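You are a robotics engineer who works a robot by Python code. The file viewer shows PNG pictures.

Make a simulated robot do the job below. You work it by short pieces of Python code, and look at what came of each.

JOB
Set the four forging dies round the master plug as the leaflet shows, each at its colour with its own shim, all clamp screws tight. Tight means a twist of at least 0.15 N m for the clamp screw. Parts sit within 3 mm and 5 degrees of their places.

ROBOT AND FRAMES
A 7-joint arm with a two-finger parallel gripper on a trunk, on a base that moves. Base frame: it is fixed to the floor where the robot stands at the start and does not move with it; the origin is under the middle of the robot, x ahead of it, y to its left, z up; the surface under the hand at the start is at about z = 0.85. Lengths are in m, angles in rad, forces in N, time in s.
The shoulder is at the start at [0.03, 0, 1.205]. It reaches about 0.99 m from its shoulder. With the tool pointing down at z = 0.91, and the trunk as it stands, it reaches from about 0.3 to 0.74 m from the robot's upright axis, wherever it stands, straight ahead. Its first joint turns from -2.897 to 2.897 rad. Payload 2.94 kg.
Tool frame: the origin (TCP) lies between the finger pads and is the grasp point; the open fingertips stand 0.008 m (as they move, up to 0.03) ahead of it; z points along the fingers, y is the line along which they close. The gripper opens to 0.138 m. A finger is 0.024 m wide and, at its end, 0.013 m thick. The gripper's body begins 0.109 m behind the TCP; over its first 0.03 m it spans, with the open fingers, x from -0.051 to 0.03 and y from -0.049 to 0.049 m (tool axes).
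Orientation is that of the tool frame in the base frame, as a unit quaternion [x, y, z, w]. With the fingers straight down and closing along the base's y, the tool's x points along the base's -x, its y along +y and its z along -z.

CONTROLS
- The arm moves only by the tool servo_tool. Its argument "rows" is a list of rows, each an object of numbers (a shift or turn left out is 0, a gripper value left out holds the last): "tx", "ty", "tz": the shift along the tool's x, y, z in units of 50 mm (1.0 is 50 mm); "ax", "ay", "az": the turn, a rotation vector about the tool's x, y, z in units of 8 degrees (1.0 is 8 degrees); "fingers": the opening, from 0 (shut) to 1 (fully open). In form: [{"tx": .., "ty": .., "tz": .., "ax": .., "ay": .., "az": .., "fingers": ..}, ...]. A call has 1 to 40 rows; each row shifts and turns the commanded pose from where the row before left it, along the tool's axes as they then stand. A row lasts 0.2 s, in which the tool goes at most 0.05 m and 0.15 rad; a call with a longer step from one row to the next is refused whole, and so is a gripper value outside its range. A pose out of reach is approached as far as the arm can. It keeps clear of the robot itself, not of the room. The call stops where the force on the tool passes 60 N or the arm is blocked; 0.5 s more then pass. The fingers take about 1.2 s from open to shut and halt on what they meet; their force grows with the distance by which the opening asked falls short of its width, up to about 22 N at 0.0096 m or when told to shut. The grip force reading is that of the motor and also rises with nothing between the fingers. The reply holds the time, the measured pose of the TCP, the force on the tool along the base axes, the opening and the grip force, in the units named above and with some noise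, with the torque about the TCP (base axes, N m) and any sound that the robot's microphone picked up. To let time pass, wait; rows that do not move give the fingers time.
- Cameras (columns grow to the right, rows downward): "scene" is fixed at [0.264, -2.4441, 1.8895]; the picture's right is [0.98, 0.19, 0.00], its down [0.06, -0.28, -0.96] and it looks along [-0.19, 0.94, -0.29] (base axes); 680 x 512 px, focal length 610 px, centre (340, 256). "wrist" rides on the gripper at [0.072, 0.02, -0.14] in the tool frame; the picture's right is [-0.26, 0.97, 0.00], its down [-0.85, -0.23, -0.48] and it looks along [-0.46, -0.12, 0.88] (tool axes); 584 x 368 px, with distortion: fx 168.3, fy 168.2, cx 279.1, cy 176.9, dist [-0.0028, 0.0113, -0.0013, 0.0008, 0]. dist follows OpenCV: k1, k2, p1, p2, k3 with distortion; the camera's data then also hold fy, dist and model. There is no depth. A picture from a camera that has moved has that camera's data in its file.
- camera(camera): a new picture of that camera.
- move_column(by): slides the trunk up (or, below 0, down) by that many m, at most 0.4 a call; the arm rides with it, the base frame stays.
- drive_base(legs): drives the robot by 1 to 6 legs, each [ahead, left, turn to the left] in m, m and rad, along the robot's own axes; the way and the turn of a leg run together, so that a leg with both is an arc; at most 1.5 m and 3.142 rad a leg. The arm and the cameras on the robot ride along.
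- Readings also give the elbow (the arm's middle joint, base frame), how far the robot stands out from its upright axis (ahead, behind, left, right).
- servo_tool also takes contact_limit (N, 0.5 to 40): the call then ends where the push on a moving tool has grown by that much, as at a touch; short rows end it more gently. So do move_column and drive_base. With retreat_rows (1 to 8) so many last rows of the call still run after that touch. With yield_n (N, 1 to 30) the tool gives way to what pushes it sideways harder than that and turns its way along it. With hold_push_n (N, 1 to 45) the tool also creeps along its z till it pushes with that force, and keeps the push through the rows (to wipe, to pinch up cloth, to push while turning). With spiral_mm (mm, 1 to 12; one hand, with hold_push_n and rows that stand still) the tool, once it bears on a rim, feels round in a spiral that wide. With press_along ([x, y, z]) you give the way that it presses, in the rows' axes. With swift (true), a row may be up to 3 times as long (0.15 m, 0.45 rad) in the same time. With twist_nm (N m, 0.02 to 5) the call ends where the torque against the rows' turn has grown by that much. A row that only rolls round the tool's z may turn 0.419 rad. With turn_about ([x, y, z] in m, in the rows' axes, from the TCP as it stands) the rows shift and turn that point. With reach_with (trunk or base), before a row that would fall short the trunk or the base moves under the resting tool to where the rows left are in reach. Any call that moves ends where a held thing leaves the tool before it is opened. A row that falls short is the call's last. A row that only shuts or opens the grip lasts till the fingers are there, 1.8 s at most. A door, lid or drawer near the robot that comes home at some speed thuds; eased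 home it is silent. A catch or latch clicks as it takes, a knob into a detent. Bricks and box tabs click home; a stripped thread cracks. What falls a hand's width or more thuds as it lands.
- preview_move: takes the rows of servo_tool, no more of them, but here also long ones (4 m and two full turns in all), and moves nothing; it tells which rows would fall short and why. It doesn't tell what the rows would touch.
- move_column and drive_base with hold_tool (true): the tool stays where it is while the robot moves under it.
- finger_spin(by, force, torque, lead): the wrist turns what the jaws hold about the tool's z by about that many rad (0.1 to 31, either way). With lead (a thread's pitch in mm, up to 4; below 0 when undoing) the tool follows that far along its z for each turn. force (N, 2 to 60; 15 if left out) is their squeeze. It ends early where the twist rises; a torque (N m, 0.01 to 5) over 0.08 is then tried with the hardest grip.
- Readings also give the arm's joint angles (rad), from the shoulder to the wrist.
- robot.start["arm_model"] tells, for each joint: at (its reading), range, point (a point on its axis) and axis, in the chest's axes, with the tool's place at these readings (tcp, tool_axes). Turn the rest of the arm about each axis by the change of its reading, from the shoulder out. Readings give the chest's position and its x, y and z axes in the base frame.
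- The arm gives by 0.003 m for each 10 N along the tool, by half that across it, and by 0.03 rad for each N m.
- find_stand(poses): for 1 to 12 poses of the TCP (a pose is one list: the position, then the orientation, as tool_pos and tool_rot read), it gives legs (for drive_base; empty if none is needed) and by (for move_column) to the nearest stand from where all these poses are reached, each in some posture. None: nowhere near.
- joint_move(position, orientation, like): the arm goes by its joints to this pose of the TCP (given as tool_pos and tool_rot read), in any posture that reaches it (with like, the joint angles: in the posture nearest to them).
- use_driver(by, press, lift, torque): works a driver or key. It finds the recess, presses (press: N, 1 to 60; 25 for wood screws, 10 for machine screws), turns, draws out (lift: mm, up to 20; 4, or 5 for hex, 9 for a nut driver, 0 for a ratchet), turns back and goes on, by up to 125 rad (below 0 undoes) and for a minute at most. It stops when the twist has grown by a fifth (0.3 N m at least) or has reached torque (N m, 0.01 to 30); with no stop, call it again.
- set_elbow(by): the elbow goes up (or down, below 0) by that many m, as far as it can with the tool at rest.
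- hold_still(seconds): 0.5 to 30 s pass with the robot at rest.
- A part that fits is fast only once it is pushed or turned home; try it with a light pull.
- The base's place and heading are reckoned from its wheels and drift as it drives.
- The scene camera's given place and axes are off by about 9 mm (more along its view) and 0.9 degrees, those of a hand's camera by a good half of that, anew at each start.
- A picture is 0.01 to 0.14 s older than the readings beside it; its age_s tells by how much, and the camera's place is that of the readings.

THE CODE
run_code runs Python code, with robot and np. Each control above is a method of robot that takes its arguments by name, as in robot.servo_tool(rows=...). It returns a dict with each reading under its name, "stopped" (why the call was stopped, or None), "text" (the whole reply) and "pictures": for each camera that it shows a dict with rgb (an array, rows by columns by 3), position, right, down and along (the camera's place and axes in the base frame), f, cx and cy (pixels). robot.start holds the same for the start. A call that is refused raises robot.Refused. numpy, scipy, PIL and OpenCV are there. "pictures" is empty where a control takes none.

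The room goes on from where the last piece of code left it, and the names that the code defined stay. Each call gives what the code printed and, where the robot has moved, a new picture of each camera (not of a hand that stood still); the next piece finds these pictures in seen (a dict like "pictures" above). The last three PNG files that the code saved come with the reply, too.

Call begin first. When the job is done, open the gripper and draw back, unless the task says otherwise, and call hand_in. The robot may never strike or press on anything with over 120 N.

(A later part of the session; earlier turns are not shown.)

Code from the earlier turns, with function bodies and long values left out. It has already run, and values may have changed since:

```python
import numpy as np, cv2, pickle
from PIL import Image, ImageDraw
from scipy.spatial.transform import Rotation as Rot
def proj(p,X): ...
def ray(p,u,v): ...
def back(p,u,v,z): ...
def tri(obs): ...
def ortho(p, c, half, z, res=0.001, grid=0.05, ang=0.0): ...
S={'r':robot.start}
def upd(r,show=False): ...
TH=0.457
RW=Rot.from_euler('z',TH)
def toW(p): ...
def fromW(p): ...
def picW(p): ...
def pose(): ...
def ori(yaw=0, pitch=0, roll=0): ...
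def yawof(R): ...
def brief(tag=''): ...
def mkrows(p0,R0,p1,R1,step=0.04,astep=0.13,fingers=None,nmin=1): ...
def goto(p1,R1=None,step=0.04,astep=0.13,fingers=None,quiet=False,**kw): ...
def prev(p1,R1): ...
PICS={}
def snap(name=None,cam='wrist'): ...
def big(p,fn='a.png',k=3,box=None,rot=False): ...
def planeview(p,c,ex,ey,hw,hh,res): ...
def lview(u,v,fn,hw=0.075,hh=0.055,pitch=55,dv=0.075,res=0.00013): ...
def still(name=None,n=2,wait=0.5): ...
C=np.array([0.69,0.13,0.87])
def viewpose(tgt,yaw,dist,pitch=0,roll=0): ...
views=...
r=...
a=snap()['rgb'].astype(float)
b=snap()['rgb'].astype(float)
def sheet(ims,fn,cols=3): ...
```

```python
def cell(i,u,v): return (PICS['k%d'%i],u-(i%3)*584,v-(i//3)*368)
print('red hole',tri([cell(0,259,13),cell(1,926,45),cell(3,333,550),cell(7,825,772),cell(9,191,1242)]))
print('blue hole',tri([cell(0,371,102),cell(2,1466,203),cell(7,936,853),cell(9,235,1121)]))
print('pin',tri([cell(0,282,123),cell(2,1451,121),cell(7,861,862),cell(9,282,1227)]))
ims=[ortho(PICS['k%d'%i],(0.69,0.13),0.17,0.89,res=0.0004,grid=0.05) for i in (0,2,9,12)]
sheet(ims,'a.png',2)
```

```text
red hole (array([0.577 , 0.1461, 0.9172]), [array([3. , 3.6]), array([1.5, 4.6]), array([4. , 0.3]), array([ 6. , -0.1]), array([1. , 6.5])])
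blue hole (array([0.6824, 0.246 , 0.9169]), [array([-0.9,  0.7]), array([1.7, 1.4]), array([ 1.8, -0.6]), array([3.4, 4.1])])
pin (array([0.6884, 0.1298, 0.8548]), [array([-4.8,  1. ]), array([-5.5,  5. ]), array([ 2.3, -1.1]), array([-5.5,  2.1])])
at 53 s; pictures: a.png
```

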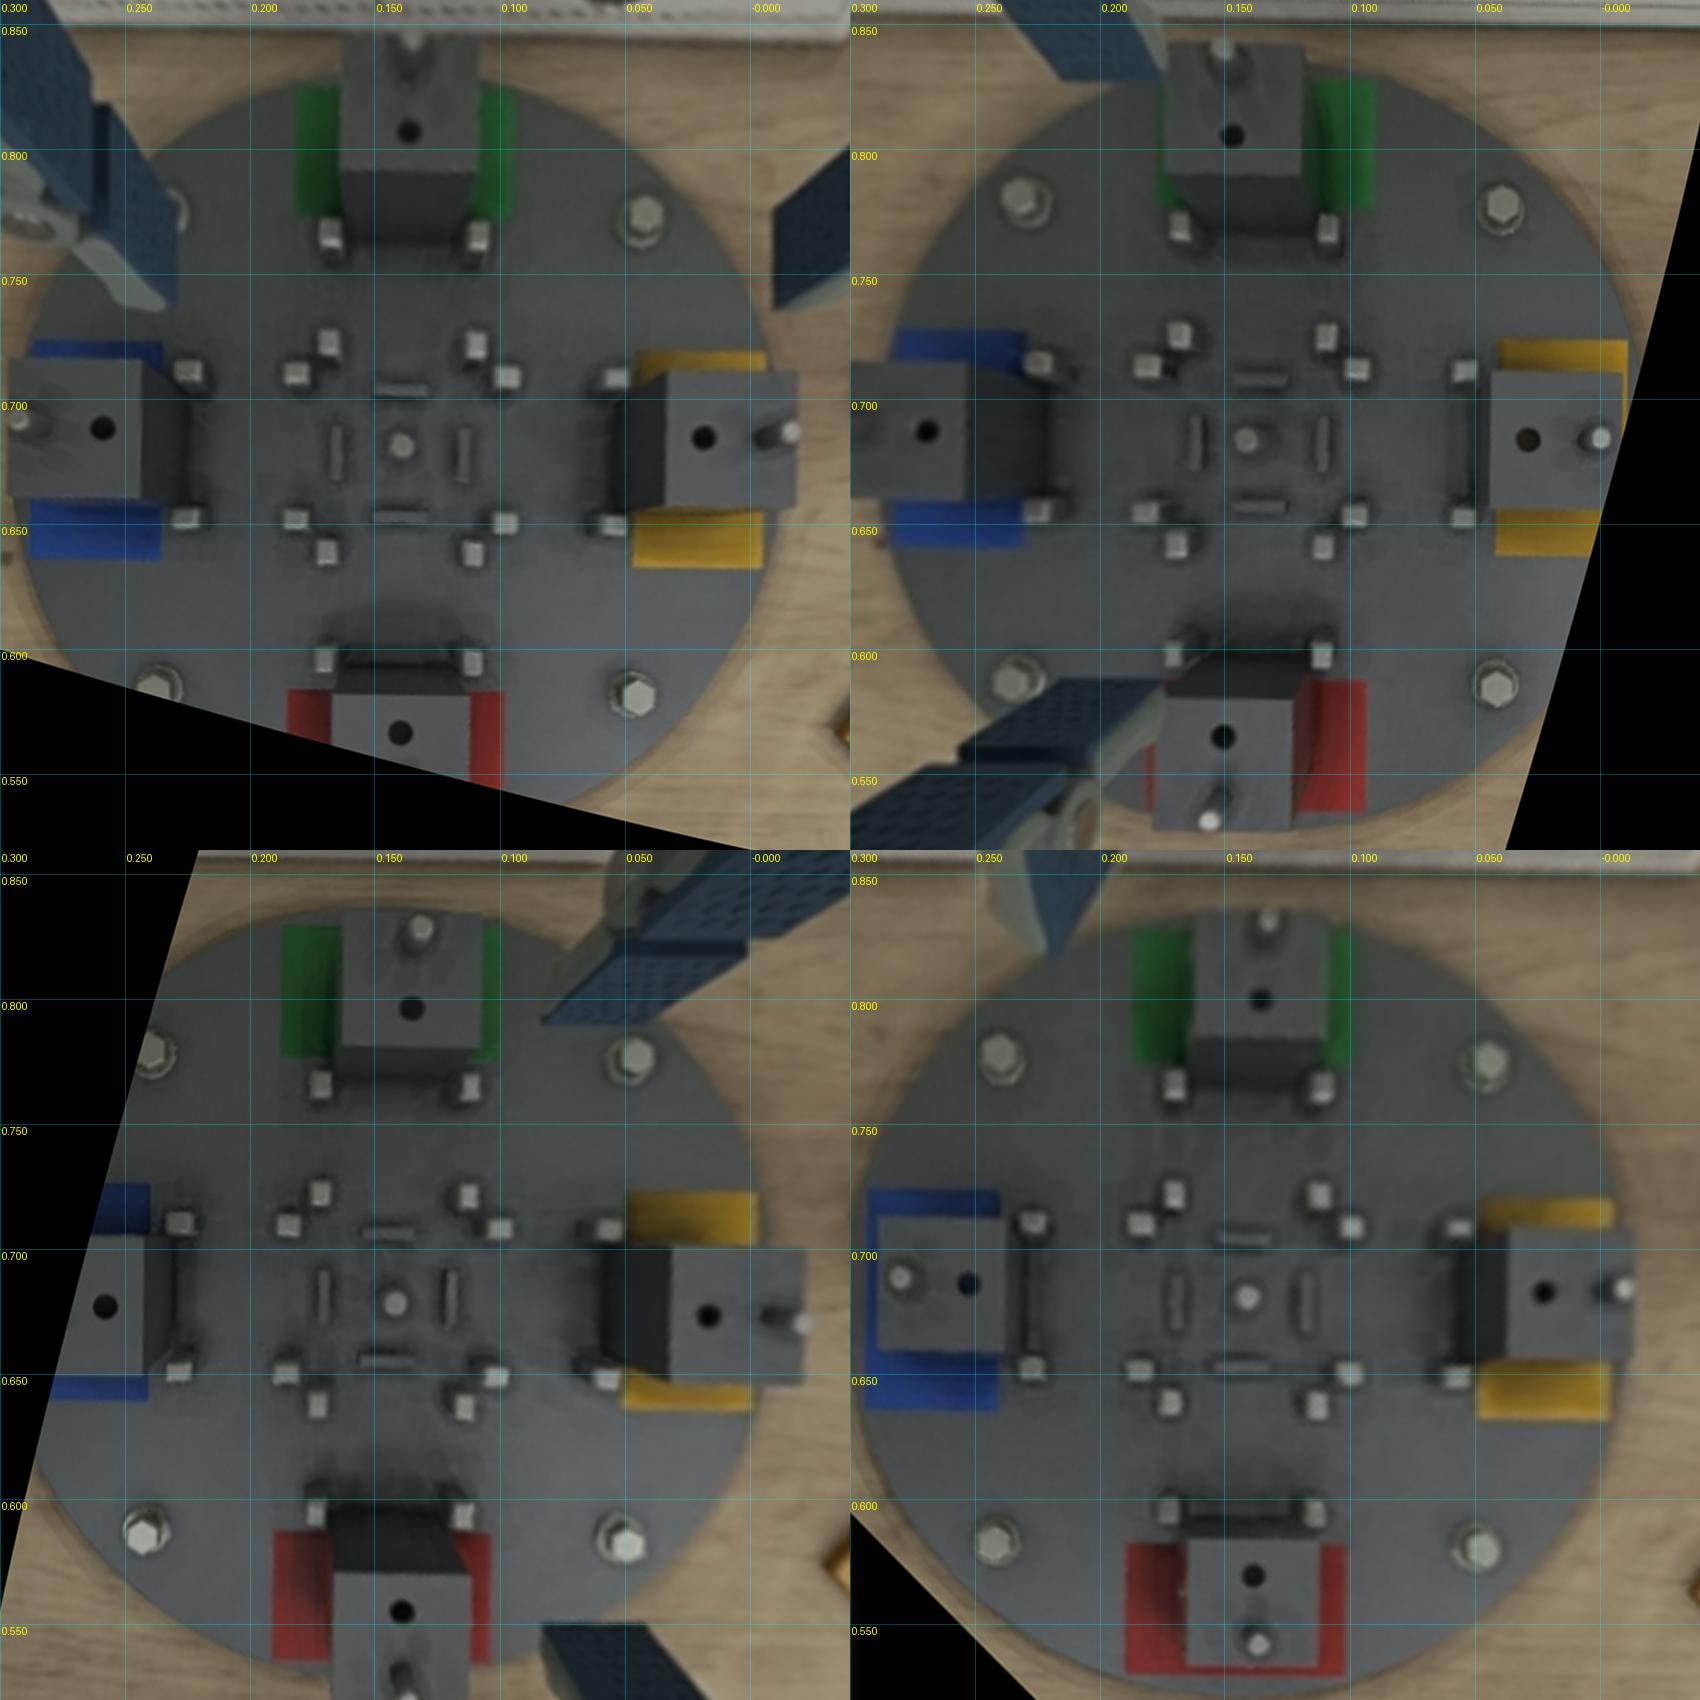

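```python
from scipy.optimize import least_squares
from scipy import ndimage as ndi
FM=np.zeros((368,584),np.uint8)
cv2.fillPoly(FM,[np.array([(105,250),(160,200),(205,174),(220,198),(180,265),(185,298),(345,277),(382,280),(380,260),(400,222),(346,170),(347,138),(410,145),(412,165),(480,180),(470,240),(450,282),(584,368),(20,368),(70,325),(130,315)])],1)
def corr(p,c):
    q=dict(p);M=np.stack([p['right'],p['down'],p['along']],1)
    U,_,Vt=np.linalg.svd(M);M=U@Vt
    q['position']=p['position']+M@c[:3];M=M@Rot.from_rotvec(c[3:6]).as_matrix()
    q['right'],q['down'],q['along']=M.T
    if len(c)>6: q['f']=p['f']+c[6];q['fy']=p['fy']+c[6];q['cx']=p['cx']+c[7];q['cy']=p['cy']+c[8]
    return q
def patch(p,X,h,res):
    a=np.arange(-h,h+res/2,res);A,B=np.meshgrid(a,a,indexing='ij')
    G=np.stack([X[0]+A,X[1]+B,np.full_like(A,X[2])],-1);uv=proj(p,G).astype(np.float32)
    ok=(uv[...,0]>1)&(uv[...,0]<582)&(uv[...,1]>1)&(uv[...,1]<366)
    im=cv2.remap(p['rgb'].astype(np.float32),uv[...,0],uv[...,1],cv2.INTER_CUBIC)
    fm=cv2.remap(FM,uv[...,0],uv[...,1],cv2.INTER_NEAREST)
    return im,A,B,ok&(fm==0)
def blob(p,X,sign,rad=0.004,search=0.005,res=0.00025):
    im,A,B,ok=patch(p,X,search+rad*2.2,res);g=im.mean(2)*sign
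    s=rad/res/1.6
    d=ndi.gaussian_filter(g,s*0.8)-ndi.gaussian_filter(g,s*1.6)
    d[np.hypot(A,B)>search]=-1e9
    i=np.unravel_index(d.argmax(),d.shape);c=np.array([A[i],B[i]])
    for it in range(3):
        r=np.hypot(A-c[0],B-c[1])
        if not ok[r<rad*1.8].all():return None
        hi=np.median(g[r<rad*0.5]);lo=np.median(g[(r>rad*1.5)&(r<rad*2.1)])
        if hi-lo<12:return None
        w=np.clip(((g-lo)/(hi-lo)-0.35)/0.3,0,1)*(r<rad*1.7)
        c=np.array([(w*A).sum(),(w*B).sum()])/w.sum()
    return np.array([X[0]+c[0],X[1]+c[1],X[2]])
c0=np.array([0.681,0.140]);LM={}
ST={'g':0,'b':90,'r':180,'y':270}
for k,a in ST.items():
    a=np.radians(a-0.6);e=np.array([np.cos(a),np.sin(a)]);n=np.array([-e[1],e[0]])
    LM[k+'hole']=(np.r_[c0+0.107*e,0.917],-1,0.0042)
    LM[k+'dowel']=(np.r_[c0+0.127*e,0.930],1,0.0035)
    for j,rr in enumerate((0.042,0.084)):
        for s in(1,-1):LM['%sp%d%+d'%(k,j,s)]=(np.r_[c0+rr*e+s*0.029*n,0.889],1,0.004)
LM['pin']=(np.r_[c0,0.90],1,0.0045)
names=list(LM);XL=np.array([LM[k][0] for k in names])
VS=['k%d'%i for i in range(13)]+['c0']
cal=np.zeros(6)
def detect(cal,XL,search):
    obs=[]
    for v in VS:
        q=corr(PICS[v],cal)
        for j,k in enumerate(names):
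            b=blob(q,XL[j],LM[k][1],LM[k][2],search)
            if b is not None:obs.append((v,j,proj(q,b)))
    return obs
def resid(x,nc,obs,src=PICS):
    c=x[:nc];X=x[nc:].reshape(-1,3);out=[]
    for v in VS:
        o=[a for a in obs if a[0]==v]
        if o: out.append((proj(corr(src[v],c),X[[a[1] for a in o]])-np.array([a[2] for a in o])).ravel())
    return np.concatenate(out)
for search in(0.007,0.005,0.003):
    obs=detect(cal,XL,search)
    s=least_squares(resid,np.r_[cal,XL.ravel()],args=(6,obs),loss='cauchy',f_scale=0.4,x_scale=1e-3)
    cal=s.x[:6];XL=s.x[6:].reshape(-1,3);print(len(obs),cal,np.median(abs(s.fun)),np.std(s.fun))
for k,x in zip(names,XL):print(k,x)
s9=least_squares(resid,np.r_[cal,0,0,0,XL.ravel()],args=(9,obs),loss='cauchy',f_scale=0.4,x_scale='jac');print(s9.x[:9],np.median(abs(s9.fun)),s9.cost,s.cost)
for v in VS:
    o=[a for a in obs if a[0]==v];e=proj(corr(PICS[v],cal),XL[[a[1] for a in o]])-np.array([a[2] for a in o]);print(v,len(o),np.median(e,0),np.median(abs(e)))
```

```text
328 [ 0.005   0.0004 -0.002  -0.0051 -0.0132  0.0044] 0.19291849436996955 0.4797339788736601
326 [ 0.005   0.0004 -0.0021 -0.0051 -0.0132  0.0044] 0.1940971591598739 0.45845071496541817
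326 [ 0.005   0.0004 -0.0021 -0.0051 -0.0132  0.0045] 0.19423693598216119 0.45779396421661167
ghole [0.7888 0.1385 0.9197]
gdowel [0.812  0.1381 0.9328]
gp0+1 [0.7251 0.1696 0.8895]
gp0-1 [0.7237 0.1102 0.8894]
gp1+1 [0.7689 0.1692 0.8885]
gp1-1 [0.7673 0.1085 0.8883]
bhole [0.6846 0.2473 0.9207]
bdowel [0.685  0.2691 0.9327]
bp0+1 [0.6535 0.1843 0.8892]
bp0-1 [0.7127 0.183  0.8894]
bp1+1 [0.654  0.2279 0.8891]
bp1-1 [0.714  0.2261 0.8898]
rhole [0.5761 0.1438 0.92  ]
rdowel [0.5543 0.1442 0.9341]
rp0+1 [0.6388 0.1123 0.8898]
rp0-1 [0.6402 0.1716 0.8895]
rp1+1 [0.5953 0.113  0.89  ]
rp1-1 [0.5969 0.1731 0.8899]
yhole [0.6795 0.0348 0.9199]
ydowel [0.6787 0.013  0.9341]
yp0+1 [0.7104 0.0977 0.8898]
yp0-1 [0.6513 0.0992 0.8899]
yp1+1 [0.7099 0.0539 0.8898]
yp1-1 [0.6496 0.0558 0.8902]
pin [0.6821 0.1411 0.8958]
[ 0.0049  0.0003 -0.0016 -0.0006 -0.0153  0.0046 -0.0676 -0.4228 -0.8706] 0.20323007917264135 25.82252027376351 26.14514954675846
k0 24 [-0.1068 -0.0185] 0.12583661765663123
k1 21 [0.1003 0.1528] 0.14849611378518546
k2 22 [-0.2157 -0.1387] 0.19287991414396544
k3 24 [0.5191 0.1472] 0.37277968937212336
k4 20 [ 0.0984 -0.1461] 0.14613178949394978
k5 24 [-0.1404  0.2143] 0.19223385739642396
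k6 23 [ 0.0182 -0.1766] 0.11024211822753216
k7 23 [0.329  0.2137] 0.2950251712281329
k8 22 [-0.5327 -0.9067] 0.7540793723257266
k9 24 [ 0.7303 -0.0945] 0.37291903079292865
k10 24 [-0.1218 -0.4234] 0.2731990965305613
k11 25 [-0.1756  0.5411] 0.42767981357050644
k12 25 [-0.0847  0.0162] 0.11492773160107106
c0 25 [0.0564 0.1672] 0.12579869041408642
at 53 s; pictures: none, as the robot has not moved
```

```python
def Mof(p): 
    U,_,Vt=np.linalg.svd(np.stack([p['right'],p['down'],p['along']],1));return U@Vt
ts=[];Rs=[]
for v in VS+['L0','L1','w1']:
    p=PICS[v];tp,tR=p['tool'];ts.append(tR.inv().apply(p['position']-tp));Rs.append((tR.inv()*Rot.from_matrix(Mof(p))).as_quat())
TN=np.mean(ts,0);RN=Rot.from_quat(Rs).mean();print(TN,np.std(ts,0),RN.as_matrix().T)
def fromtool(p,w=1):
    tp,tR=p['tool'];q=dict(p);q['position']=(1-w)*p['position']+w*(tp+tR.apply(TN))
    R0=Rot.from_matrix(Mof(p));R1=tR*RN;R=R0*Rot.from_rotvec(w*(R0.inv()*R1).as_rotvec())
    q['right'],q['down'],q['along']=R.as_matrix().T;return q
for w in(0,0.25,0.5,0.75,1):
    src={v:fromtool(PICS[v],w) for v in VS}
    s2=least_squares(resid,np.r_[cal,XL.ravel()],args=(6,obs,src),loss='cauchy',f_scale=0.4,x_scale=1e-3);print(w,s2.cost,s2.x[:6],np.median(abs(s2.fun)))
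for v in VS:
    o=[a for a in obs if a[0]==v];q=corr(PICS[v],cal)
    f=lambda c:(proj(corr(q,c),XL[[a[1] for a in o]])-np.array([a[2] for a in o])).ravel()
    z=least_squares(f,np.zeros(6),loss='cauchy',f_scale=0.3,x_scale=1e-3)
    M=Mof(q);dt=M@z.x[:3];dr=M@z.x[3:];tp,tR=q['tool']
    print(v,'tcp shift mm',np.round(1000*(dt+np.cross(dr,tp-q['position'])),1),'rot mrad',np.round(dr*1000,1),'res',np.round(np.median(abs(z.fun)),2),'| tool reading - cam',np.round(1000*(fromtool(PICS[v])['position']-PICS[v]['position']),1))
```

```text
[ 0.0724  0.0191 -0.1407] [0.001  0.0008 0.0008] [[-0.2624  0.965  -0.0002]
 [-0.8486 -0.2308 -0.4761]
 [-0.4594 -0.1247  0.8794]]
0 26.14514954272353 [ 0.005   0.0004 -0.0021 -0.0051 -0.0132  0.0045] 0.1942373381759026
0.25 20.936107645323514 [ 0.0047  0.0002 -0.0008 -0.0041 -0.0124  0.0055] 0.17583033329005104
0.5 18.536871898740795 [ 0.0044  0.      0.0006 -0.0029 -0.0107  0.0041] 0.17917530257031444
0.75 20.282314412576827 [ 0.0042  0.0002  0.0013 -0.0013 -0.0087  0.0019] 0.18919967421965111
1 25.167837142225714 [ 0.0039  0.0007  0.0003 -0.0003 -0.0058 -0.0032] 0.21263766776780813
k0 tcp shift mm [ 0.3 -0.5 -0.7] rot mrad [ 3.6  3.2 -0.8] res 0.08 | tool reading - cam [0.7 0.7 0.5]
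k1 tcp shift mm [0.5 0.  0.4] rot mrad [1.4 4.2 1.4] res 0.09 | tool reading - cam [1.5 0.1 0.5]
k2 tcp shift mm [ 0.6  0.1 -0.4] rot mrad [-2.8  3.  -1.6] res 0.09 | tool reading - cam [ 0.9  0.3 -0.5]
k3 tcp shift mm [-1.3  0.  -1.7] rot mrad [ 1.3 -2.  -1.8] res 0.11 | tool reading - cam [ 0.6  0.7 -1.4]
k4 tcp shift mm [-0.1  0.2 -0.2] rot mrad [-1.9  0.1 -1.2] res 0.06 | tool reading - cam [ 1.5  0.4 -0.7]
k5 tcp shift mm [ 0.4 -0.1  0.8] rot mrad [-1.7  3.3  0.8] res 0.08 | tool reading - cam [ 0.9 -0.5  0.6]
k6 tcp shift mm [-0.4 -0.1 -0.1] rot mrad [ 2.  -2.1  0.3] res 0.07 | tool reading - cam [1.3 0.2 0.9]
k7 tcp shift mm [0.7 0.1 0.9] rot mrad [ 5.6  3.  -0.3] res 0.11 | tool reading - cam [0.4 1.9 0.9]
k8 tcp shift mm [-0.9  0.  -1.6] rot mrad [3.9 2.1 2. ] res 0.09 | tool reading - cam [-1.   1.3 -0.7]
k9 tcp shift mm [ 0.3 -0.7 -1.7] rot mrad [ 2.8 -5.1  1.6] res 0.11 | tool reading - cam [ 0.8 -0.1 -1.4]
k10 tcp shift mm [-0.7  0.4 -0.2] rot mrad [  0.1 -10.4   1.3] res 0.09 | tool reading - cam [1.  0.7 0.1]
k11 tcp shift mm [-0.8 -0.3  0.6] rot mrad [-2.3 -0.   4.8] res 0.09 | tool reading - cam [-0.5  0.   0.9]
k12 tcp shift mm [-1.3 -0.7  0.8] rot mrad [ 3.5 -5.9  0.6] res 0.09 | tool reading - cam [-0.1 -0.6 -0. ]
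c0 tcp shift mm [-0.6  0.2  0.3] rot mrad [-0.8 -4.7  0.3] res 0.05 | tool reading - cam [0.7 0.4 0.5]
at 53 s; pictures: none, as the robot has not moved
```

```python
CMD={'p':None,'R':None}
CMD['p'],CMD['R']=pose()
def cgoto(p1,R1=None,step=0.04,astep=0.13,fingers=None,**kw):
    if R1 is None:R1=CMD['R']
    rows=mkrows(CMD['p'],CMD['R'],p1,R1,step,astep,fingers)
    while rows:
        r=upd(robot.servo_tool(rows=rows[:40],**kw));rows=rows[40:]
        if r['stopped']:break
    if r['stopped']:
        CMD['p'],CMD['R']=pose();brief('STOP')
    else: CMD['p'],CMD['R']=np.array(p1,float),R1
    return r
C=np.array([0.682,0.141,0.89])
views2=[(0,0.25,0,0),(0,0.25,38,0),(0,0.25,0,0),(0,0.25,10,35),(0,0.25,0,0),(0,0.25,10,-35),(0,0.25,0,0),(90,0.25,35,0),(170,0.25,35,0),(170,0.25,0,0),(170,0.25,10,30),(90,0.25,0,-30),(0,0.25,0,0),(-90,0.25,0,30),(-90,0.25,35,0),(-165,0.25,35,0),(-165,0.25,0,0),(-165,0.25,10,-30),(-80,0.25,0,0),(0,0.25,0,0)]
for i,(y,d,pt,rl) in enumerate(views2):
    P,R=viewpose(C,y,d,pt,rl)
    if P[2]<1.0+0.0009*max(abs(pt),abs(rl)):P[2]=1.0+0.0009*max(abs(pt),abs(rl))
    r=cgoto(P,R);q=still('m%d'%i,n=1);q['cmd']=(P,R)
    pp,RR=pose()
    print(i,P,pp-P,np.round(np.degrees((R.inv()*RR).as_rotvec()),2),S['r']['joint angles'])
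    if r['stopped']:break
```

```text
0 [0.7041 0.1385 1.    ] [ 0.0013 -0.0007 -0.0001] [-0.25  0.06  0.17] [0.175, 0.763, 0.209, 1.429, -0.169, 0.969, 0.089]
1 [0.6352 0.1385 1.0342] [ 0.0001  0.0015 -0.001 ] [-0.07  0.22  0.05] [0.014, 0.307, -0.04, 2.328, -0.225, -0.157, 0.199]
2 [0.7041 0.1385 1.    ] [ 0.0009  0.0015 -0.0002] [ 0.11  0.03 -0.05] [0.211, 0.77, 0.278, 1.428, -0.234, 0.977, 0.134]
3 [0.6857 0.0778 1.0315] [0.0006 0.0005 0.0005] [-0.02  0.39 -0.04] [0.836, 0.836, 0.62, 1.515, 0.223, 0.96, -0.447]
4 [0.7041 0.1385 1.    ] [-0.0009  0.0013  0.0004] [-0.22 -0.05  0.06] [0.204, 0.763, 0.262, 1.436, -0.213, 0.97, 0.12]
5 [0.6857 0.2001 1.0315] [ 0.0005  0.0016 -0.0012] [-0.19 -0.18  0.06] [-0.401, 0.714, -0.052, 1.571, -0.71, 1.035, 0.744]
6 [0.7041 0.1385 1.    ] [ 0.0017  0.001  -0.0001] [ 0.03 -0.11 -0.05] [0.187, 0.763, 0.237, 1.433, -0.199, 0.967, 0.11]
7 [0.6242 0.1631 1.0315] [ 0.0002  0.0015 -0.0015] [-0.05 -0.23  0.04] [-0.597, 0.353, -0.637, 2.327, -1.075, -0.195, -0.382]
8 [0.6047 0.1474 1.0315] [ 0.0018  0.0012 -0.0015] [ 0.06 -0.31  0.2 ] [-0.906, 0.461, -1.045, 2.384, -1.22, -0.393, -1.599]
9 [0.6606 0.1474 1.    ] [ 0.0014  0.0006 -0.0002] [0.1  0.13 0.2 ] [-0.66, 0.937, -1.051, 1.63, -2.25, -1.119, -0.447]
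10 [0.6429 0.097  1.027 ] [ 0.0009  0.0012 -0.0006] [ 0.09 -0.06  0.15] [-0.206, 0.785, -0.838, 1.749, -1.96, -1.295, -0.906]
11 [0.6845 0.2123 1.027 ] [-0.0001 -0.0001 -0.0002] [-0.18  0.16 -0.1 ] [-0.997, 1.335, -1.429, 1.367, -2.342, -1.333, 1.325]
12 [0.7041 0.1385 1.    ] [ 0.0011  0.0008 -0.0008] [-0.16  0.2  -0.05] [-0.665, 1.292, -1.415, 1.431, -1.868, -1.464, 2.424]
13 [0.6795 0.0697 1.027 ] [ 0.0138  0.0403 -0.0155] [ 12.93 -12.73 -48.7 ] [-0.456, 1.466, -1.62, 1.295, -1.581, -1.894, 3.007]
14 [0.6201 0.1189 1.0315] [ 0.0007 -0.0216 -0.0364] [-13.25  17.26 -47.21] [-0.625, 1.262, -1.358, 2.271, -1.035, -1.653, 2.089]
15 [0.6041 0.1377 1.0315] [-0.0098 -0.0421 -0.0439] [ 13.15  16.94 -47.24] [-0.108, 0.592, -0.646, 2.346, -1.276, -0.949, 3.005]
16 [0.66   0.1377 1.    ] [-0.0197 -0.0036 -0.0358] [-15.93   9.35 -48.65] [0.45, 0.609, 0.562, 2.028, -1.033, 0.485, 2.929]
17 [0.6422 0.1876 1.027 ] [-0.0568 -0.0297 -0.0542] [-15.62  32.47 -37.25] [-1.251, 0.944, -1.038, 2.52, -0.096, -0.513, 2.775]
18 [0.6833 0.1188 1.    ] [-0.0157  0.0225 -0.0293] [-10.75 -14.89 -48.54] [-0.763, 0.845, -0.979, 1.922, -2.056, -0.616, 2.875]
19 [0.7041 0.1385 1.    ] [-0.0374  0.0325 -0.0322] [ 13.02 -13.04 -48.61] [-0.667, 0.723, -0.742, 1.916, -2.386, -0.468, 1.777]
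at 105 s; pictures: scene, wrist
```

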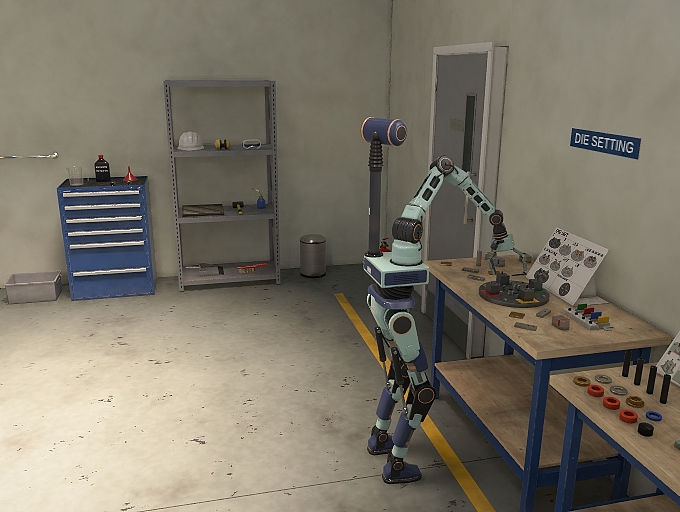

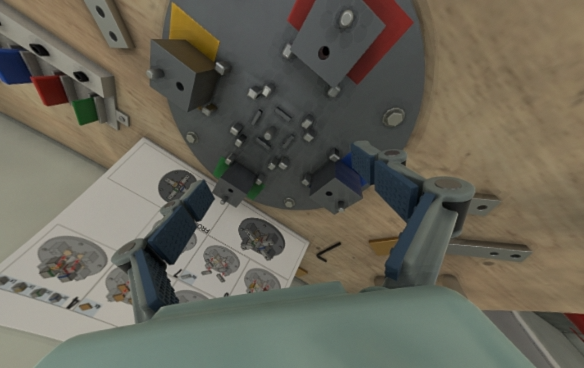

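```python
print(S['r']['text'])
p,R=pose();goto(p+[0,0,0.12],R)
HOMEJ=[0.1,0.55,0.1,1.5,-0.05,1.1,0.05]
def jmove(P,R,like=HOMEJ):
    r=upd(robot.joint_move(position=[float(a) for a in fromW(P)],orientation=[float(a) for a in (RW*R).as_quat()],like=list(like)))
    CMD['p'],CMD['R']=np.array(P,float),R
    brief('jmove');print(r['joint angles']);return r
goto([0.62,0.14,1.16],ori(20,0))
jmove([0.62,0.14,1.16],ori(0,0),[0.0,0.5,0.0,1.5,0,1.1,0.0])
```

```text
time_s: 104.8
tool_pos: [0.5229, 0.4476, 0.9678]
tool_rot: [-0.603, 0.783, -0.082, 0.132]
contact_force: [-0.6, 0.1, 0.7]
mean force: [-0.15, -0.12, -0.15]
moment: [0.0, -0.03, 0.01]
opening: 0.1384
grip_force: 0.1
joint angles: [-0.667, 0.723, -0.742, 1.916, -2.386, -0.468, 1.777]
elbow: [0.1756, 0.4157, 1.4596]
trunk travel left (down, up): [-0.425, 0.029]
robot x, y, heading: [0.0207, 0.1818, 0.465]
stands out: [0.637, 0.283, 0.286, 0.283]
chest position: [0.0208, 0.179, 1.2049]
chest axes: [[0.8923, 0.4515, 0.0], [-0.4515, 0.8923, 0.0], [0.0, 0.0, 1.0]]
goto t=106 pos [0.669  0.1696 1.0897] z [ 0.288 -0.107 -0.952] yaw=48.1 F [ 0.1  0.4 -0.9] M [ 0.01 -0.   -0.02] op 0.1384 gf 0.0 stop None
goto t=108 pos [0.6182 0.1383 1.1587] z [ 0.     0.002 -1.   ] yaw=20.0 F [ 0.5 -1.2  0.3] M [ 0.    0.   -0.01] op 0.1384 gf 0.1 stop None
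jmove t=114 pos [0.6206 0.1403 1.1607] z [ 0.001  0.006 -1.   ] yaw=0.1 F [ 0.3 -0.3 -0.4] M [-0.01  0.    0.01] op 0.1384 gf 0.1 stop None
[0.129, 0.351, 0.113, 1.606, -0.037, 1.187, 0.002]
at 115 s; pictures: scene, wrist
```

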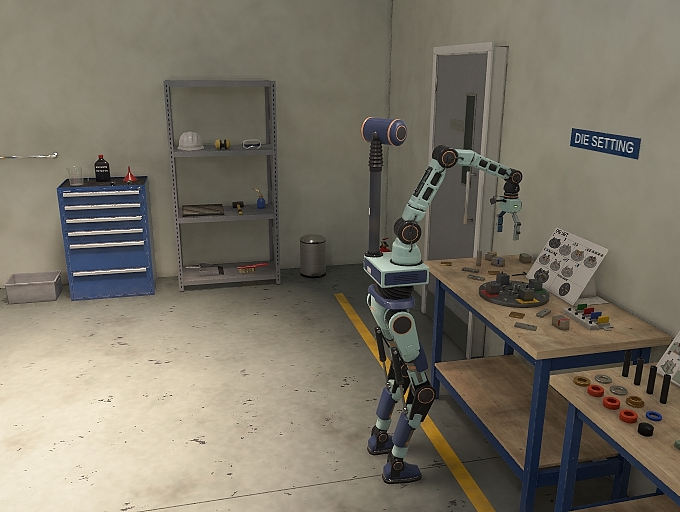

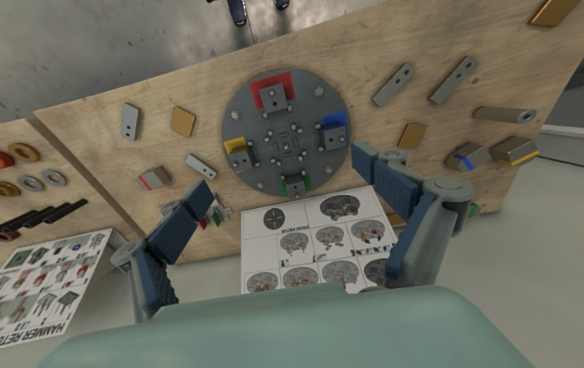

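```python
from scipy.sparse import lil_matrix
VS=['k%d'%i for i in range(13)]+['c0']+['m%d'%i for i in range(20)]
obs=detect(cal,XL,0.003);print(len(obs))
def tpose(p):
    # mean of the two readings of the tool pose
    q=fromtool(p,0.5);R=Rot.from_matrix(Mof(q))*RN.inv();return q['position']-R.apply(TN),R
TP={v:tpose(PICS[v]) for v in VS}
OV={v:(np.array([a[1] for a in obs if a[0]==v]),np.array([a[2] for a in obs if a[0]==v])) for v in VS}
K0={k:PICS['k0'][k] for k in('f','fy','cx','cy','dist')}
def camof(tp,tR,c):
    q=dict(K0);q['position']=tp+tR.apply(TN);q['right'],q['down'],q['along']=(tR*RN).as_matrix().T
    return corr(q,c)
def res2(x,nc):
    c=x[:nc];X=x[nc:nc+75].reshape(-1,3);D=x[nc+75:].reshape(-1,6);out=[]
    for v,d in zip(VS,D):
        q=camof(TP[v][0]+d[:3],Rot.from_rotvec(d[3:])*TP[v][1],c)
        e=(proj(q,X[OV[v][0]])-OV[v][1]).ravel()/0.15
        out.append(np.sign(e)*np.sqrt(4*np.log1p(e*e/4)));out.append(d[:3]/0.0005);out.append(d[3:]/0.002)
    return np.concatenate(out)
for nc in(6,9):
    x0=np.r_[cal,np.zeros(nc-6),XL.ravel(),np.zeros(6*len(VS))]
    s=least_squares(res2,x0,args=(nc,),x_scale='jac',max_nfev=15)
    cov=np.linalg.inv(s.jac.T@s.jac);print(s.cost,s.x[:nc],np.sqrt(np.diag(cov))[:nc])
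    if nc==6:s6=s
    else:s9=s
for ss,nc in((s6,6),(s9,9)):
    D=ss.x[nc+75:].reshape(-1,6);print(np.std(D,0)*1000)
    E=[]
    for i in range(13):
        v='m%d'%i;d=D[VS.index(v)];P,R=PICS[v]['cmd']
        E.append(np.r_[TP[v][0]+d[:3]-P,((Rot.from_rotvec(d[3:])*TP[v][1])*R.inv()).as_rotvec()]*1000)
    print(np.round(E,1))
    print(ss.x[nc:nc+75].reshape(-1,3)[[0,6,12,18,24]])
```

```text
788
726.5603537239891 [ 0.0037 -0.001   0.0059 -0.0006 -0.0055 -0.0049] [0.0002 0.0003 0.0008 0.0005 0.0007 0.0012]
694.5449894295289 [ 0.0037 -0.0011  0.0058  0.0011 -0.0067 -0.005   0.5438 -0.2637 -0.3108] [0.0002 0.0003 0.0008 0.0008 0.0008 0.0012 0.2471 0.0654 0.1558]
[0.3362 0.2912 0.4037 1.1312 1.1869 1.0838]
[[-0.1 -0.1 -0.4  5.6  2.4 -1.5]
 [ 0.5  1.2 -0.1  0.5  2.9  0.7]
 [ 0.7  1.8 -0.7 -0.8  0.7  0.4]
 [ 0.5  0.7  0.9 -0.9  4.5  1.5]
 [-0.8  1.4 -0.3  4.6 -0.3 -0.7]
 [ 0.   0.6 -0.9  3.7 -3.5  5. ]
 [ 0.6  1.5 -0.9  0.6 -1.9  1.9]
 [ 0.4  0.5 -0.6  1.4 -0.   1. ]
 [ 0.7  0.2 -1.2  3.2  4.7 -1.6]
 [ 0.1 -0.  -0.4  2.6 -4.2 -3.7]
 [ 0.4  0.4 -0.9 -0.2  2.9 -2.1]
 [-0.6 -0.2 -0.2 -2.4  2.7  0.7]
 [ 0.1  1.2 -1.9  3.3  3.3  1. ]]
[[0.7867 0.1397 0.9178]
 [0.6842 0.245  0.9179]
 [0.5792 0.1426 0.9179]
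 [0.6814 0.0374 0.9178]
 [0.6827 0.141  0.8945]]
[0.3448 0.2925 0.4108 0.994  1.1623 1.0179]
[[-0.1 -0.1 -0.4  5.7  2.3 -1.5]
 [ 0.6  1.2 -0.2  0.4  3.5  0.6]
 [ 0.7  1.8 -0.7 -0.9  0.7  0.4]
 [ 0.5  0.7  0.8 -0.7  4.8  1.7]
 [-0.8  1.4 -0.2  4.6 -0.4 -0.7]
 [ 0.1  0.6 -1.   3.2 -3.2  4.7]
 [ 0.6  1.5 -0.9  0.5 -2.1  1.9]
 [ 0.3  0.5 -0.7  1.  -0.7  0.9]
 [ 0.7  0.1 -1.   3.2  4.4 -1.5]
 [ 0.2 -0.  -0.4  2.7 -3.1 -3.5]
 [ 0.4  0.3 -1.   0.7  2.9 -2.1]
 [-0.5 -0.2 -0.  -2.4  2.9  0.6]
 [ 0.1  1.2 -1.9  3.4  3.2  1. ]]
[[0.7865 0.1397 0.9178]
 [0.6842 0.2448 0.9179]
 [0.5793 0.1426 0.9179]
 [0.6814 0.0375 0.9178]
 [0.6826 0.141  0.8947]]
at 115 s; pictures: none, as the robot has not moved
```

```python
cal6=s6.x[:6].copy();cal9=s9.x[:9].copy()
CAL=cal9
def toolcam(c): return camof(np.zeros(3),Rot.identity(),c)
print(toolcam(CAL)['position'])
pts=np.array([[sx*0.012,sy*0.0691,0.008] for sy in(1,-1) for sx in(1,-1)])
p=still('t0')
def crop(p,box,k,marks=[],lines=[]):
    im=Image.fromarray(p['rgb']).crop(box);im=im.resize((im.width*k,im.height*k),Image.BICUBIC);d=ImageDraw.Draw(im)
    T=lambda u:((u[0]-box[0]+.5)*k,(u[1]-box[1]+.5)*k)
    for u,col in marks:
        x,y=T(u);d.ellipse([x-3,y-3,x+3,y+3],outline=col)
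    for L,col in lines:d.line([T(u) for u in L],fill=col)
    return im
m=[(u,'red') for u in proj(toolcam(CAL),pts)]+[(u,'yellow') for u in proj(toolcam(cal),pts)]
sheet([crop(p,(330,125,410,205),10,m),crop(p,(160,160,240,240),10,m)],'a.png',2)
```

```text
[ 0.0698  0.0222 -0.135 ]
at 115 s; pictures: scene, wrist, a.png
```

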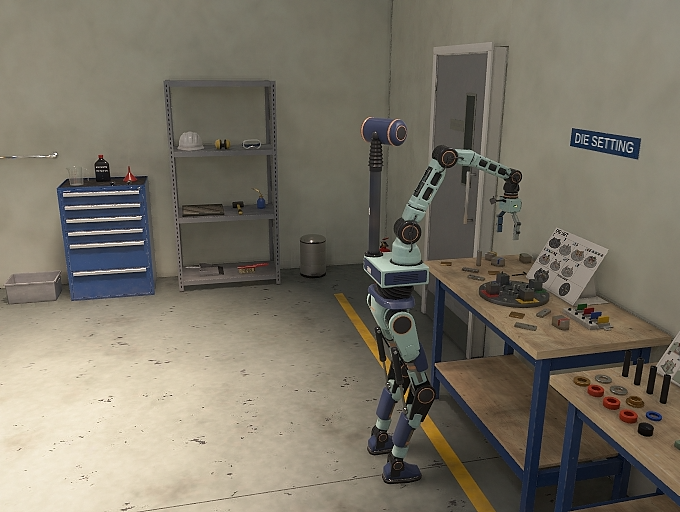

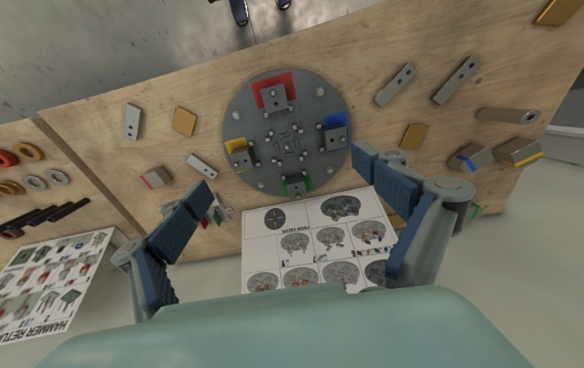

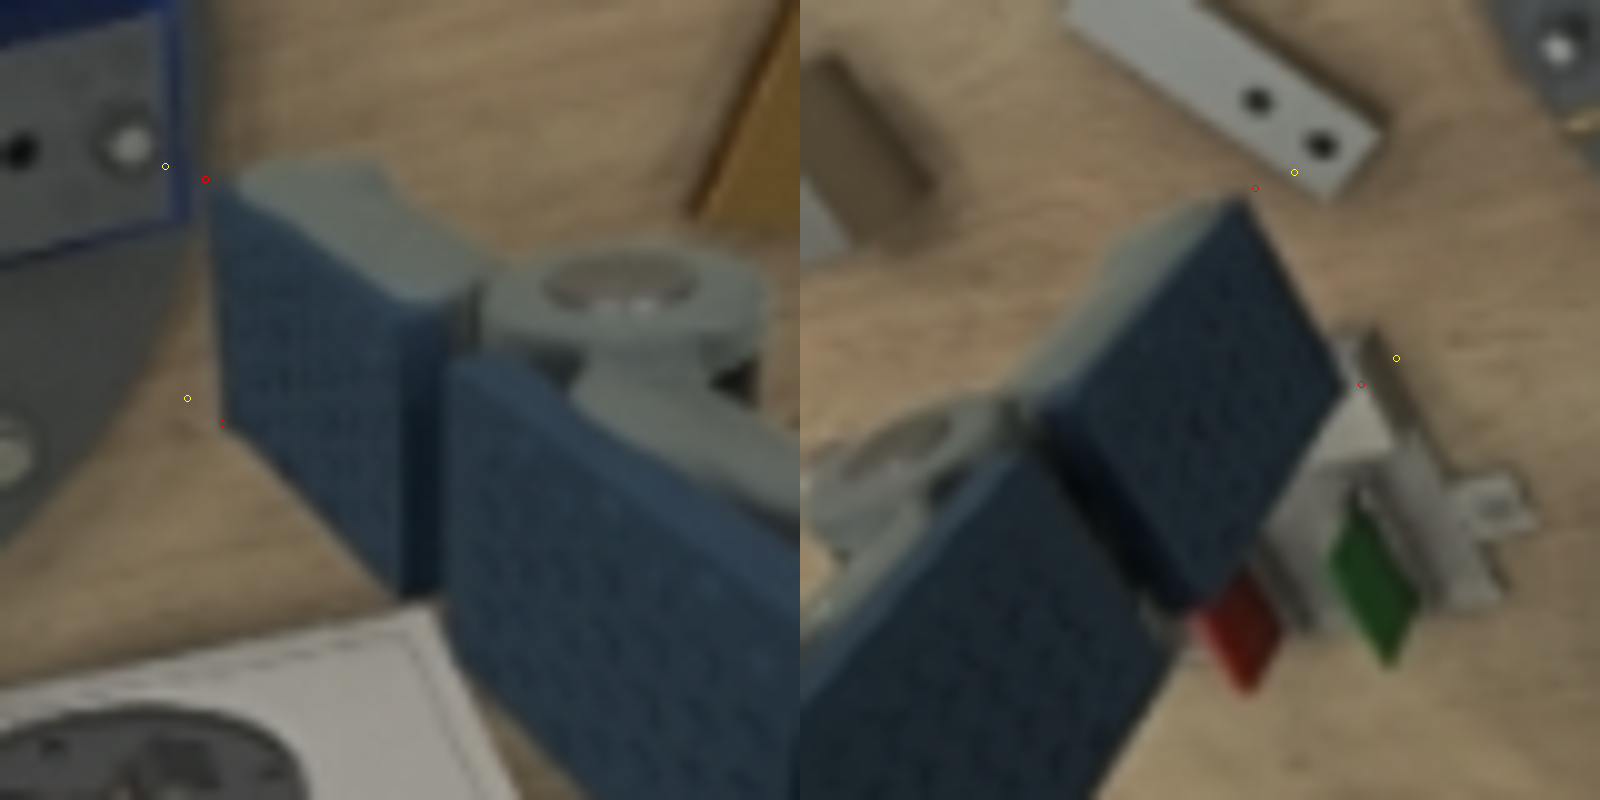

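```python
XL=s9.x[9:84].reshape(-1,3).copy();D9=s9.x[84:].reshape(-1,6)
hi=[0,6,12,18];cen=XL[hi].mean(0)
ang=np.mean([((np.arctan2(*(XL[j]-cen)[[1,0]])-np.radians(a)+np.pi)%(2*np.pi))-np.pi for j,a in zip(hi,(0,90,180,270))])
print(cen,np.degrees(ang))
Rz=Rot.from_euler('z',ang);c3=np.r_[cen[:2],0]
XP=Rz.inv().apply(XL-c3)
for j,k in enumerate(names):
    a=ST.get(k[0],0) if k!='pin' else 0
    print(k,Rot.from_euler('z',-a,degrees=True).apply(XP[j])*1000)
VIEW={}
for v,d in zip(VS,D9):
    q=camof(Rz.inv().apply(TP[v][0]+d[:3]-c3),Rz.inv()*Rot.from_rotvec(d[3:])*TP[v][1],CAL);q['rgb']=PICS[v]['rgb'];VIEW[v]=q
# new working frame
CMD['p']=Rz.inv().apply(CMD['p']-c3);CMD['R']=Rz.inv()*CMD['R']
TH=TH+ang;OFF=-Rz.inv().apply(c3);RW=Rot.from_euler('z',TH)
brief()
def mosaic(vs,X,hx,hy,res,a=0,agg=np.median):
    ims=[]
    for q in vs:
        qq=dict(q);qq['rgb']=np.dstack([q['rgb'],255*(1-FM)]).astype(np.uint8)
        im=np.array(ortho(qq,X[:2],(hx,hy),X[2],res,grid=0,ang=np.radians(a)),float)
        g=im[...,:3];g[im[...,3]<250]=np.nan;ims.append(g)
    return np.array(ims)
def gridim(arr,hx,hy,res,c=(0,0),g=0.01,gain=1.0):
    im=Image.fromarray(np.clip(np.nan_to_num(arr)*gain,0,255).astype(np.uint8));d=ImageDraw.Draw(im,'RGBA')
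    for t in np.arange(np.ceil((c[0]-hx)/g),np.floor((c[0]+hx)/g)+1)*g:
        r=(hx-(t-c[0]))/res-.5;d.line([(0,r),(im.width,r)],fill=(0,255,255,50));d.text((2,r),'%d'%round(t*1000),fill=(255,255,0,255))
    for t in np.arange(np.ceil((c[1]-hy)/g),np.floor((c[1]+hy)/g)+1)*g:
        r=(hy-(t-c[1]))/res-.5;d.line([(r,0),(r,im.height)],fill=(0,255,255,50));d.text((r+2,2),'%d'%round(t*1000),fill=(255,255,0,255))
    return im
import warnings;warnings.filterwarnings('ignore')
out=[]
for z in(0.872,0.888,0.918):
    A=np.concatenate([mosaic(VIEW.values(),np.r_[0.07*np.cos(np.radians(a)),0.07*np.sin(np.radians(a)),z],0.085,0.045,0.00016,a) for a in(0,90,180,270)])
    out.append(gridim(np.nanmedian(A,0),0.085,0.045,0.00016,(0.07,0),gain=1.8))
sheet(out,'a.png',3)
```

```text
[0.6829 0.1412 0.9179] -0.7783982826873858
ghole [103.6445  -0.0252 917.8329]
gdowel [126.2964  -0.2379 931.9041]
gp0+1 [ 41.0277  28.7066 888.1107]
gp0-1 [ 40.9242 -29.1811 888.2033]
gp1+1 [ 83.6504  29.362  887.0912]
gp1-1 [ 83.4915 -29.6607 887.4936]
bhole [103.6473   0.0475 917.8775]
bdowel [124.7444   0.2606 931.1753]
bp0+1 [ 41.1382  29.1567 888.353 ]
bp0-1 [ 41.2614 -28.5147 888.1471]
bp1+1 [ 83.6513  29.4951 887.781 ]
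bp1-1 [ 83.6025 -29.0345 887.9924]
rhole [103.5917  -0.017  917.9183]
rdowel [124.9377   0.1766 931.6205]
rp0+1 [ 41.7307  29.1771 888.3735]
rp0-1 [ 41.6086 -28.5845 888.4094]
rp1+1 [ 84.0991  29.4563 888.4992]
rp1-1 [ 83.9208 -29.0678 888.677 ]
yhole [103.6391  -0.0053 917.7874]
ydowel [124.9486  -0.3814 931.8659]
yp0+1 [ 41.637   28.4865 888.1802]
yp0-1 [ 41.5992 -29.1832 888.3697]
yp1+1 [ 84.0503  29.0672 888.6533]
yp1-1 [ 84.1344 -29.6836 888.2714]
pin [ -0.2201  -0.1661 894.6815]
 t=115 pos [-0.0627 -0.0017  1.1606] z [-0.003 -0.003 -1.   ] yaw=0.8 F [0.1 0.7 0. ] M [-0.01  0.03  0.  ] op 0.1384 gf 0.1 stop None

Python died in this piece (out of memory, or a crash in a library). The names are as they were before it; the robot is as its last call left it.
at 115 s; pictures: none, as the robot has not moved
```

```python
print(TH,OFF)
XL=s9.x[9:84].reshape(-1,3).copy();D9=s9.x[84:].reshape(-1,6)
hi=[0,6,12,18];cen=XL[hi].mean(0)
ang=np.mean([((np.arctan2(*(XL[j]-cen)[[1,0]])-np.radians(a)+np.pi)%(2*np.pi))-np.pi for j,a in zip(hi,(0,90,180,270))])
Rz=Rot.from_euler('z',ang);c3=np.r_[cen[:2],0]
XP=Rz.inv().apply(XL-c3)
VIEW={}
for v,d in zip(VS,D9):
    q=camof(Rz.inv().apply(TP[v][0]+d[:3]-c3),Rz.inv()*Rot.from_rotvec(d[3:])*TP[v][1],CAL);q['rgb']=PICS[v]['rgb'];VIEW[v]=q
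CMD['p']=Rz.inv().apply(CMD['p']-c3);CMD['R']=Rz.inv()*CMD['R']
TH=TH+ang;OFF=-Rz.inv().apply(c3);RW=Rot.from_euler('z',TH)
brief()
def gridim(arr,hx,hy,res,c=(0,0),g=0.01,gain=1.0):
    im=Image.fromarray(np.clip(np.nan_to_num(arr)*gain,0,255).astype(np.uint8));d=ImageDraw.Draw(im,'RGBA')
    for t in np.arange(np.ceil((c[0]-hx)/g),np.floor((c[0]+hx)/g)+1)*g:
        r=(hx-(t-c[0]))/res-.5;d.line([(0,r),(im.width,r)],fill=(0,255,255,50));d.text((2,r),'%d'%round(t*1000),fill=(255,255,0,255))
    for t in np.arange(np.ceil((c[1]-hy)/g),np.floor((c[1]+hy)/g)+1)*g:
        r=(hy-(t-c[1]))/res-.5;d.line([(r,0),(r,im.height)],fill=(0,255,255,50));d.text((r+2,2),'%d'%round(t*1000),fill=(255,255,0,255))
    return im
def layer(q,X,hx,hy,res,a=0):
    qq=dict(q);qq['rgb']=np.dstack([q['rgb'],255*(1-FM)]).astype(np.uint8)
    return np.array(ortho(qq,X[:2],(hx,hy),X[2],res,grid=0,ang=np.radians(a)))
def meanlayers(it):
    s=0;n=0
    for im in it:
        w=(im[...,3:]>=250).astype(np.float32);s=s+im[...,:3]*w;n=n+w
    return s/np.maximum(n,1)
import warnings;warnings.filterwarnings('ignore')
```

```text
0.457 [0. 0. 0.]
 t=115 pos [-0.0627 -0.0017  1.1606] z [-0.003 -0.003 -1.   ] yaw=0.8 F [0.1 0.7 0. ] M [-0.01  0.03  0.  ] op 0.1384 gf 0.1 stop None
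at 115 s; pictures: none, as the robot has not moved
```

```python
out=[]
VV=[VIEW[v] for v in VS if VIEW[v]['position'][2]<1.17 and np.hypot(*VIEW[v]['position'][:2])<0.1]
print(len(VV))
for z in(0.873,0.888,0.918):
    A=meanlayers(layer(q,np.r_[0.07*np.cos(np.radians(a)),0.07*np.sin(np.radians(a)),z],0.085,0.045,0.0003,a) for a in(0,90,180,270) for q in VV)
    out.append(gridim(cv2.resize(A,None,fx=2,fy=2,interpolation=cv2.INTER_CUBIC),0.085,0.045,0.00015,(0.07,0),gain=1.8))
sheet(out,'a.png',3)
```

```text
16
at 115 s; pictures: a.png
```

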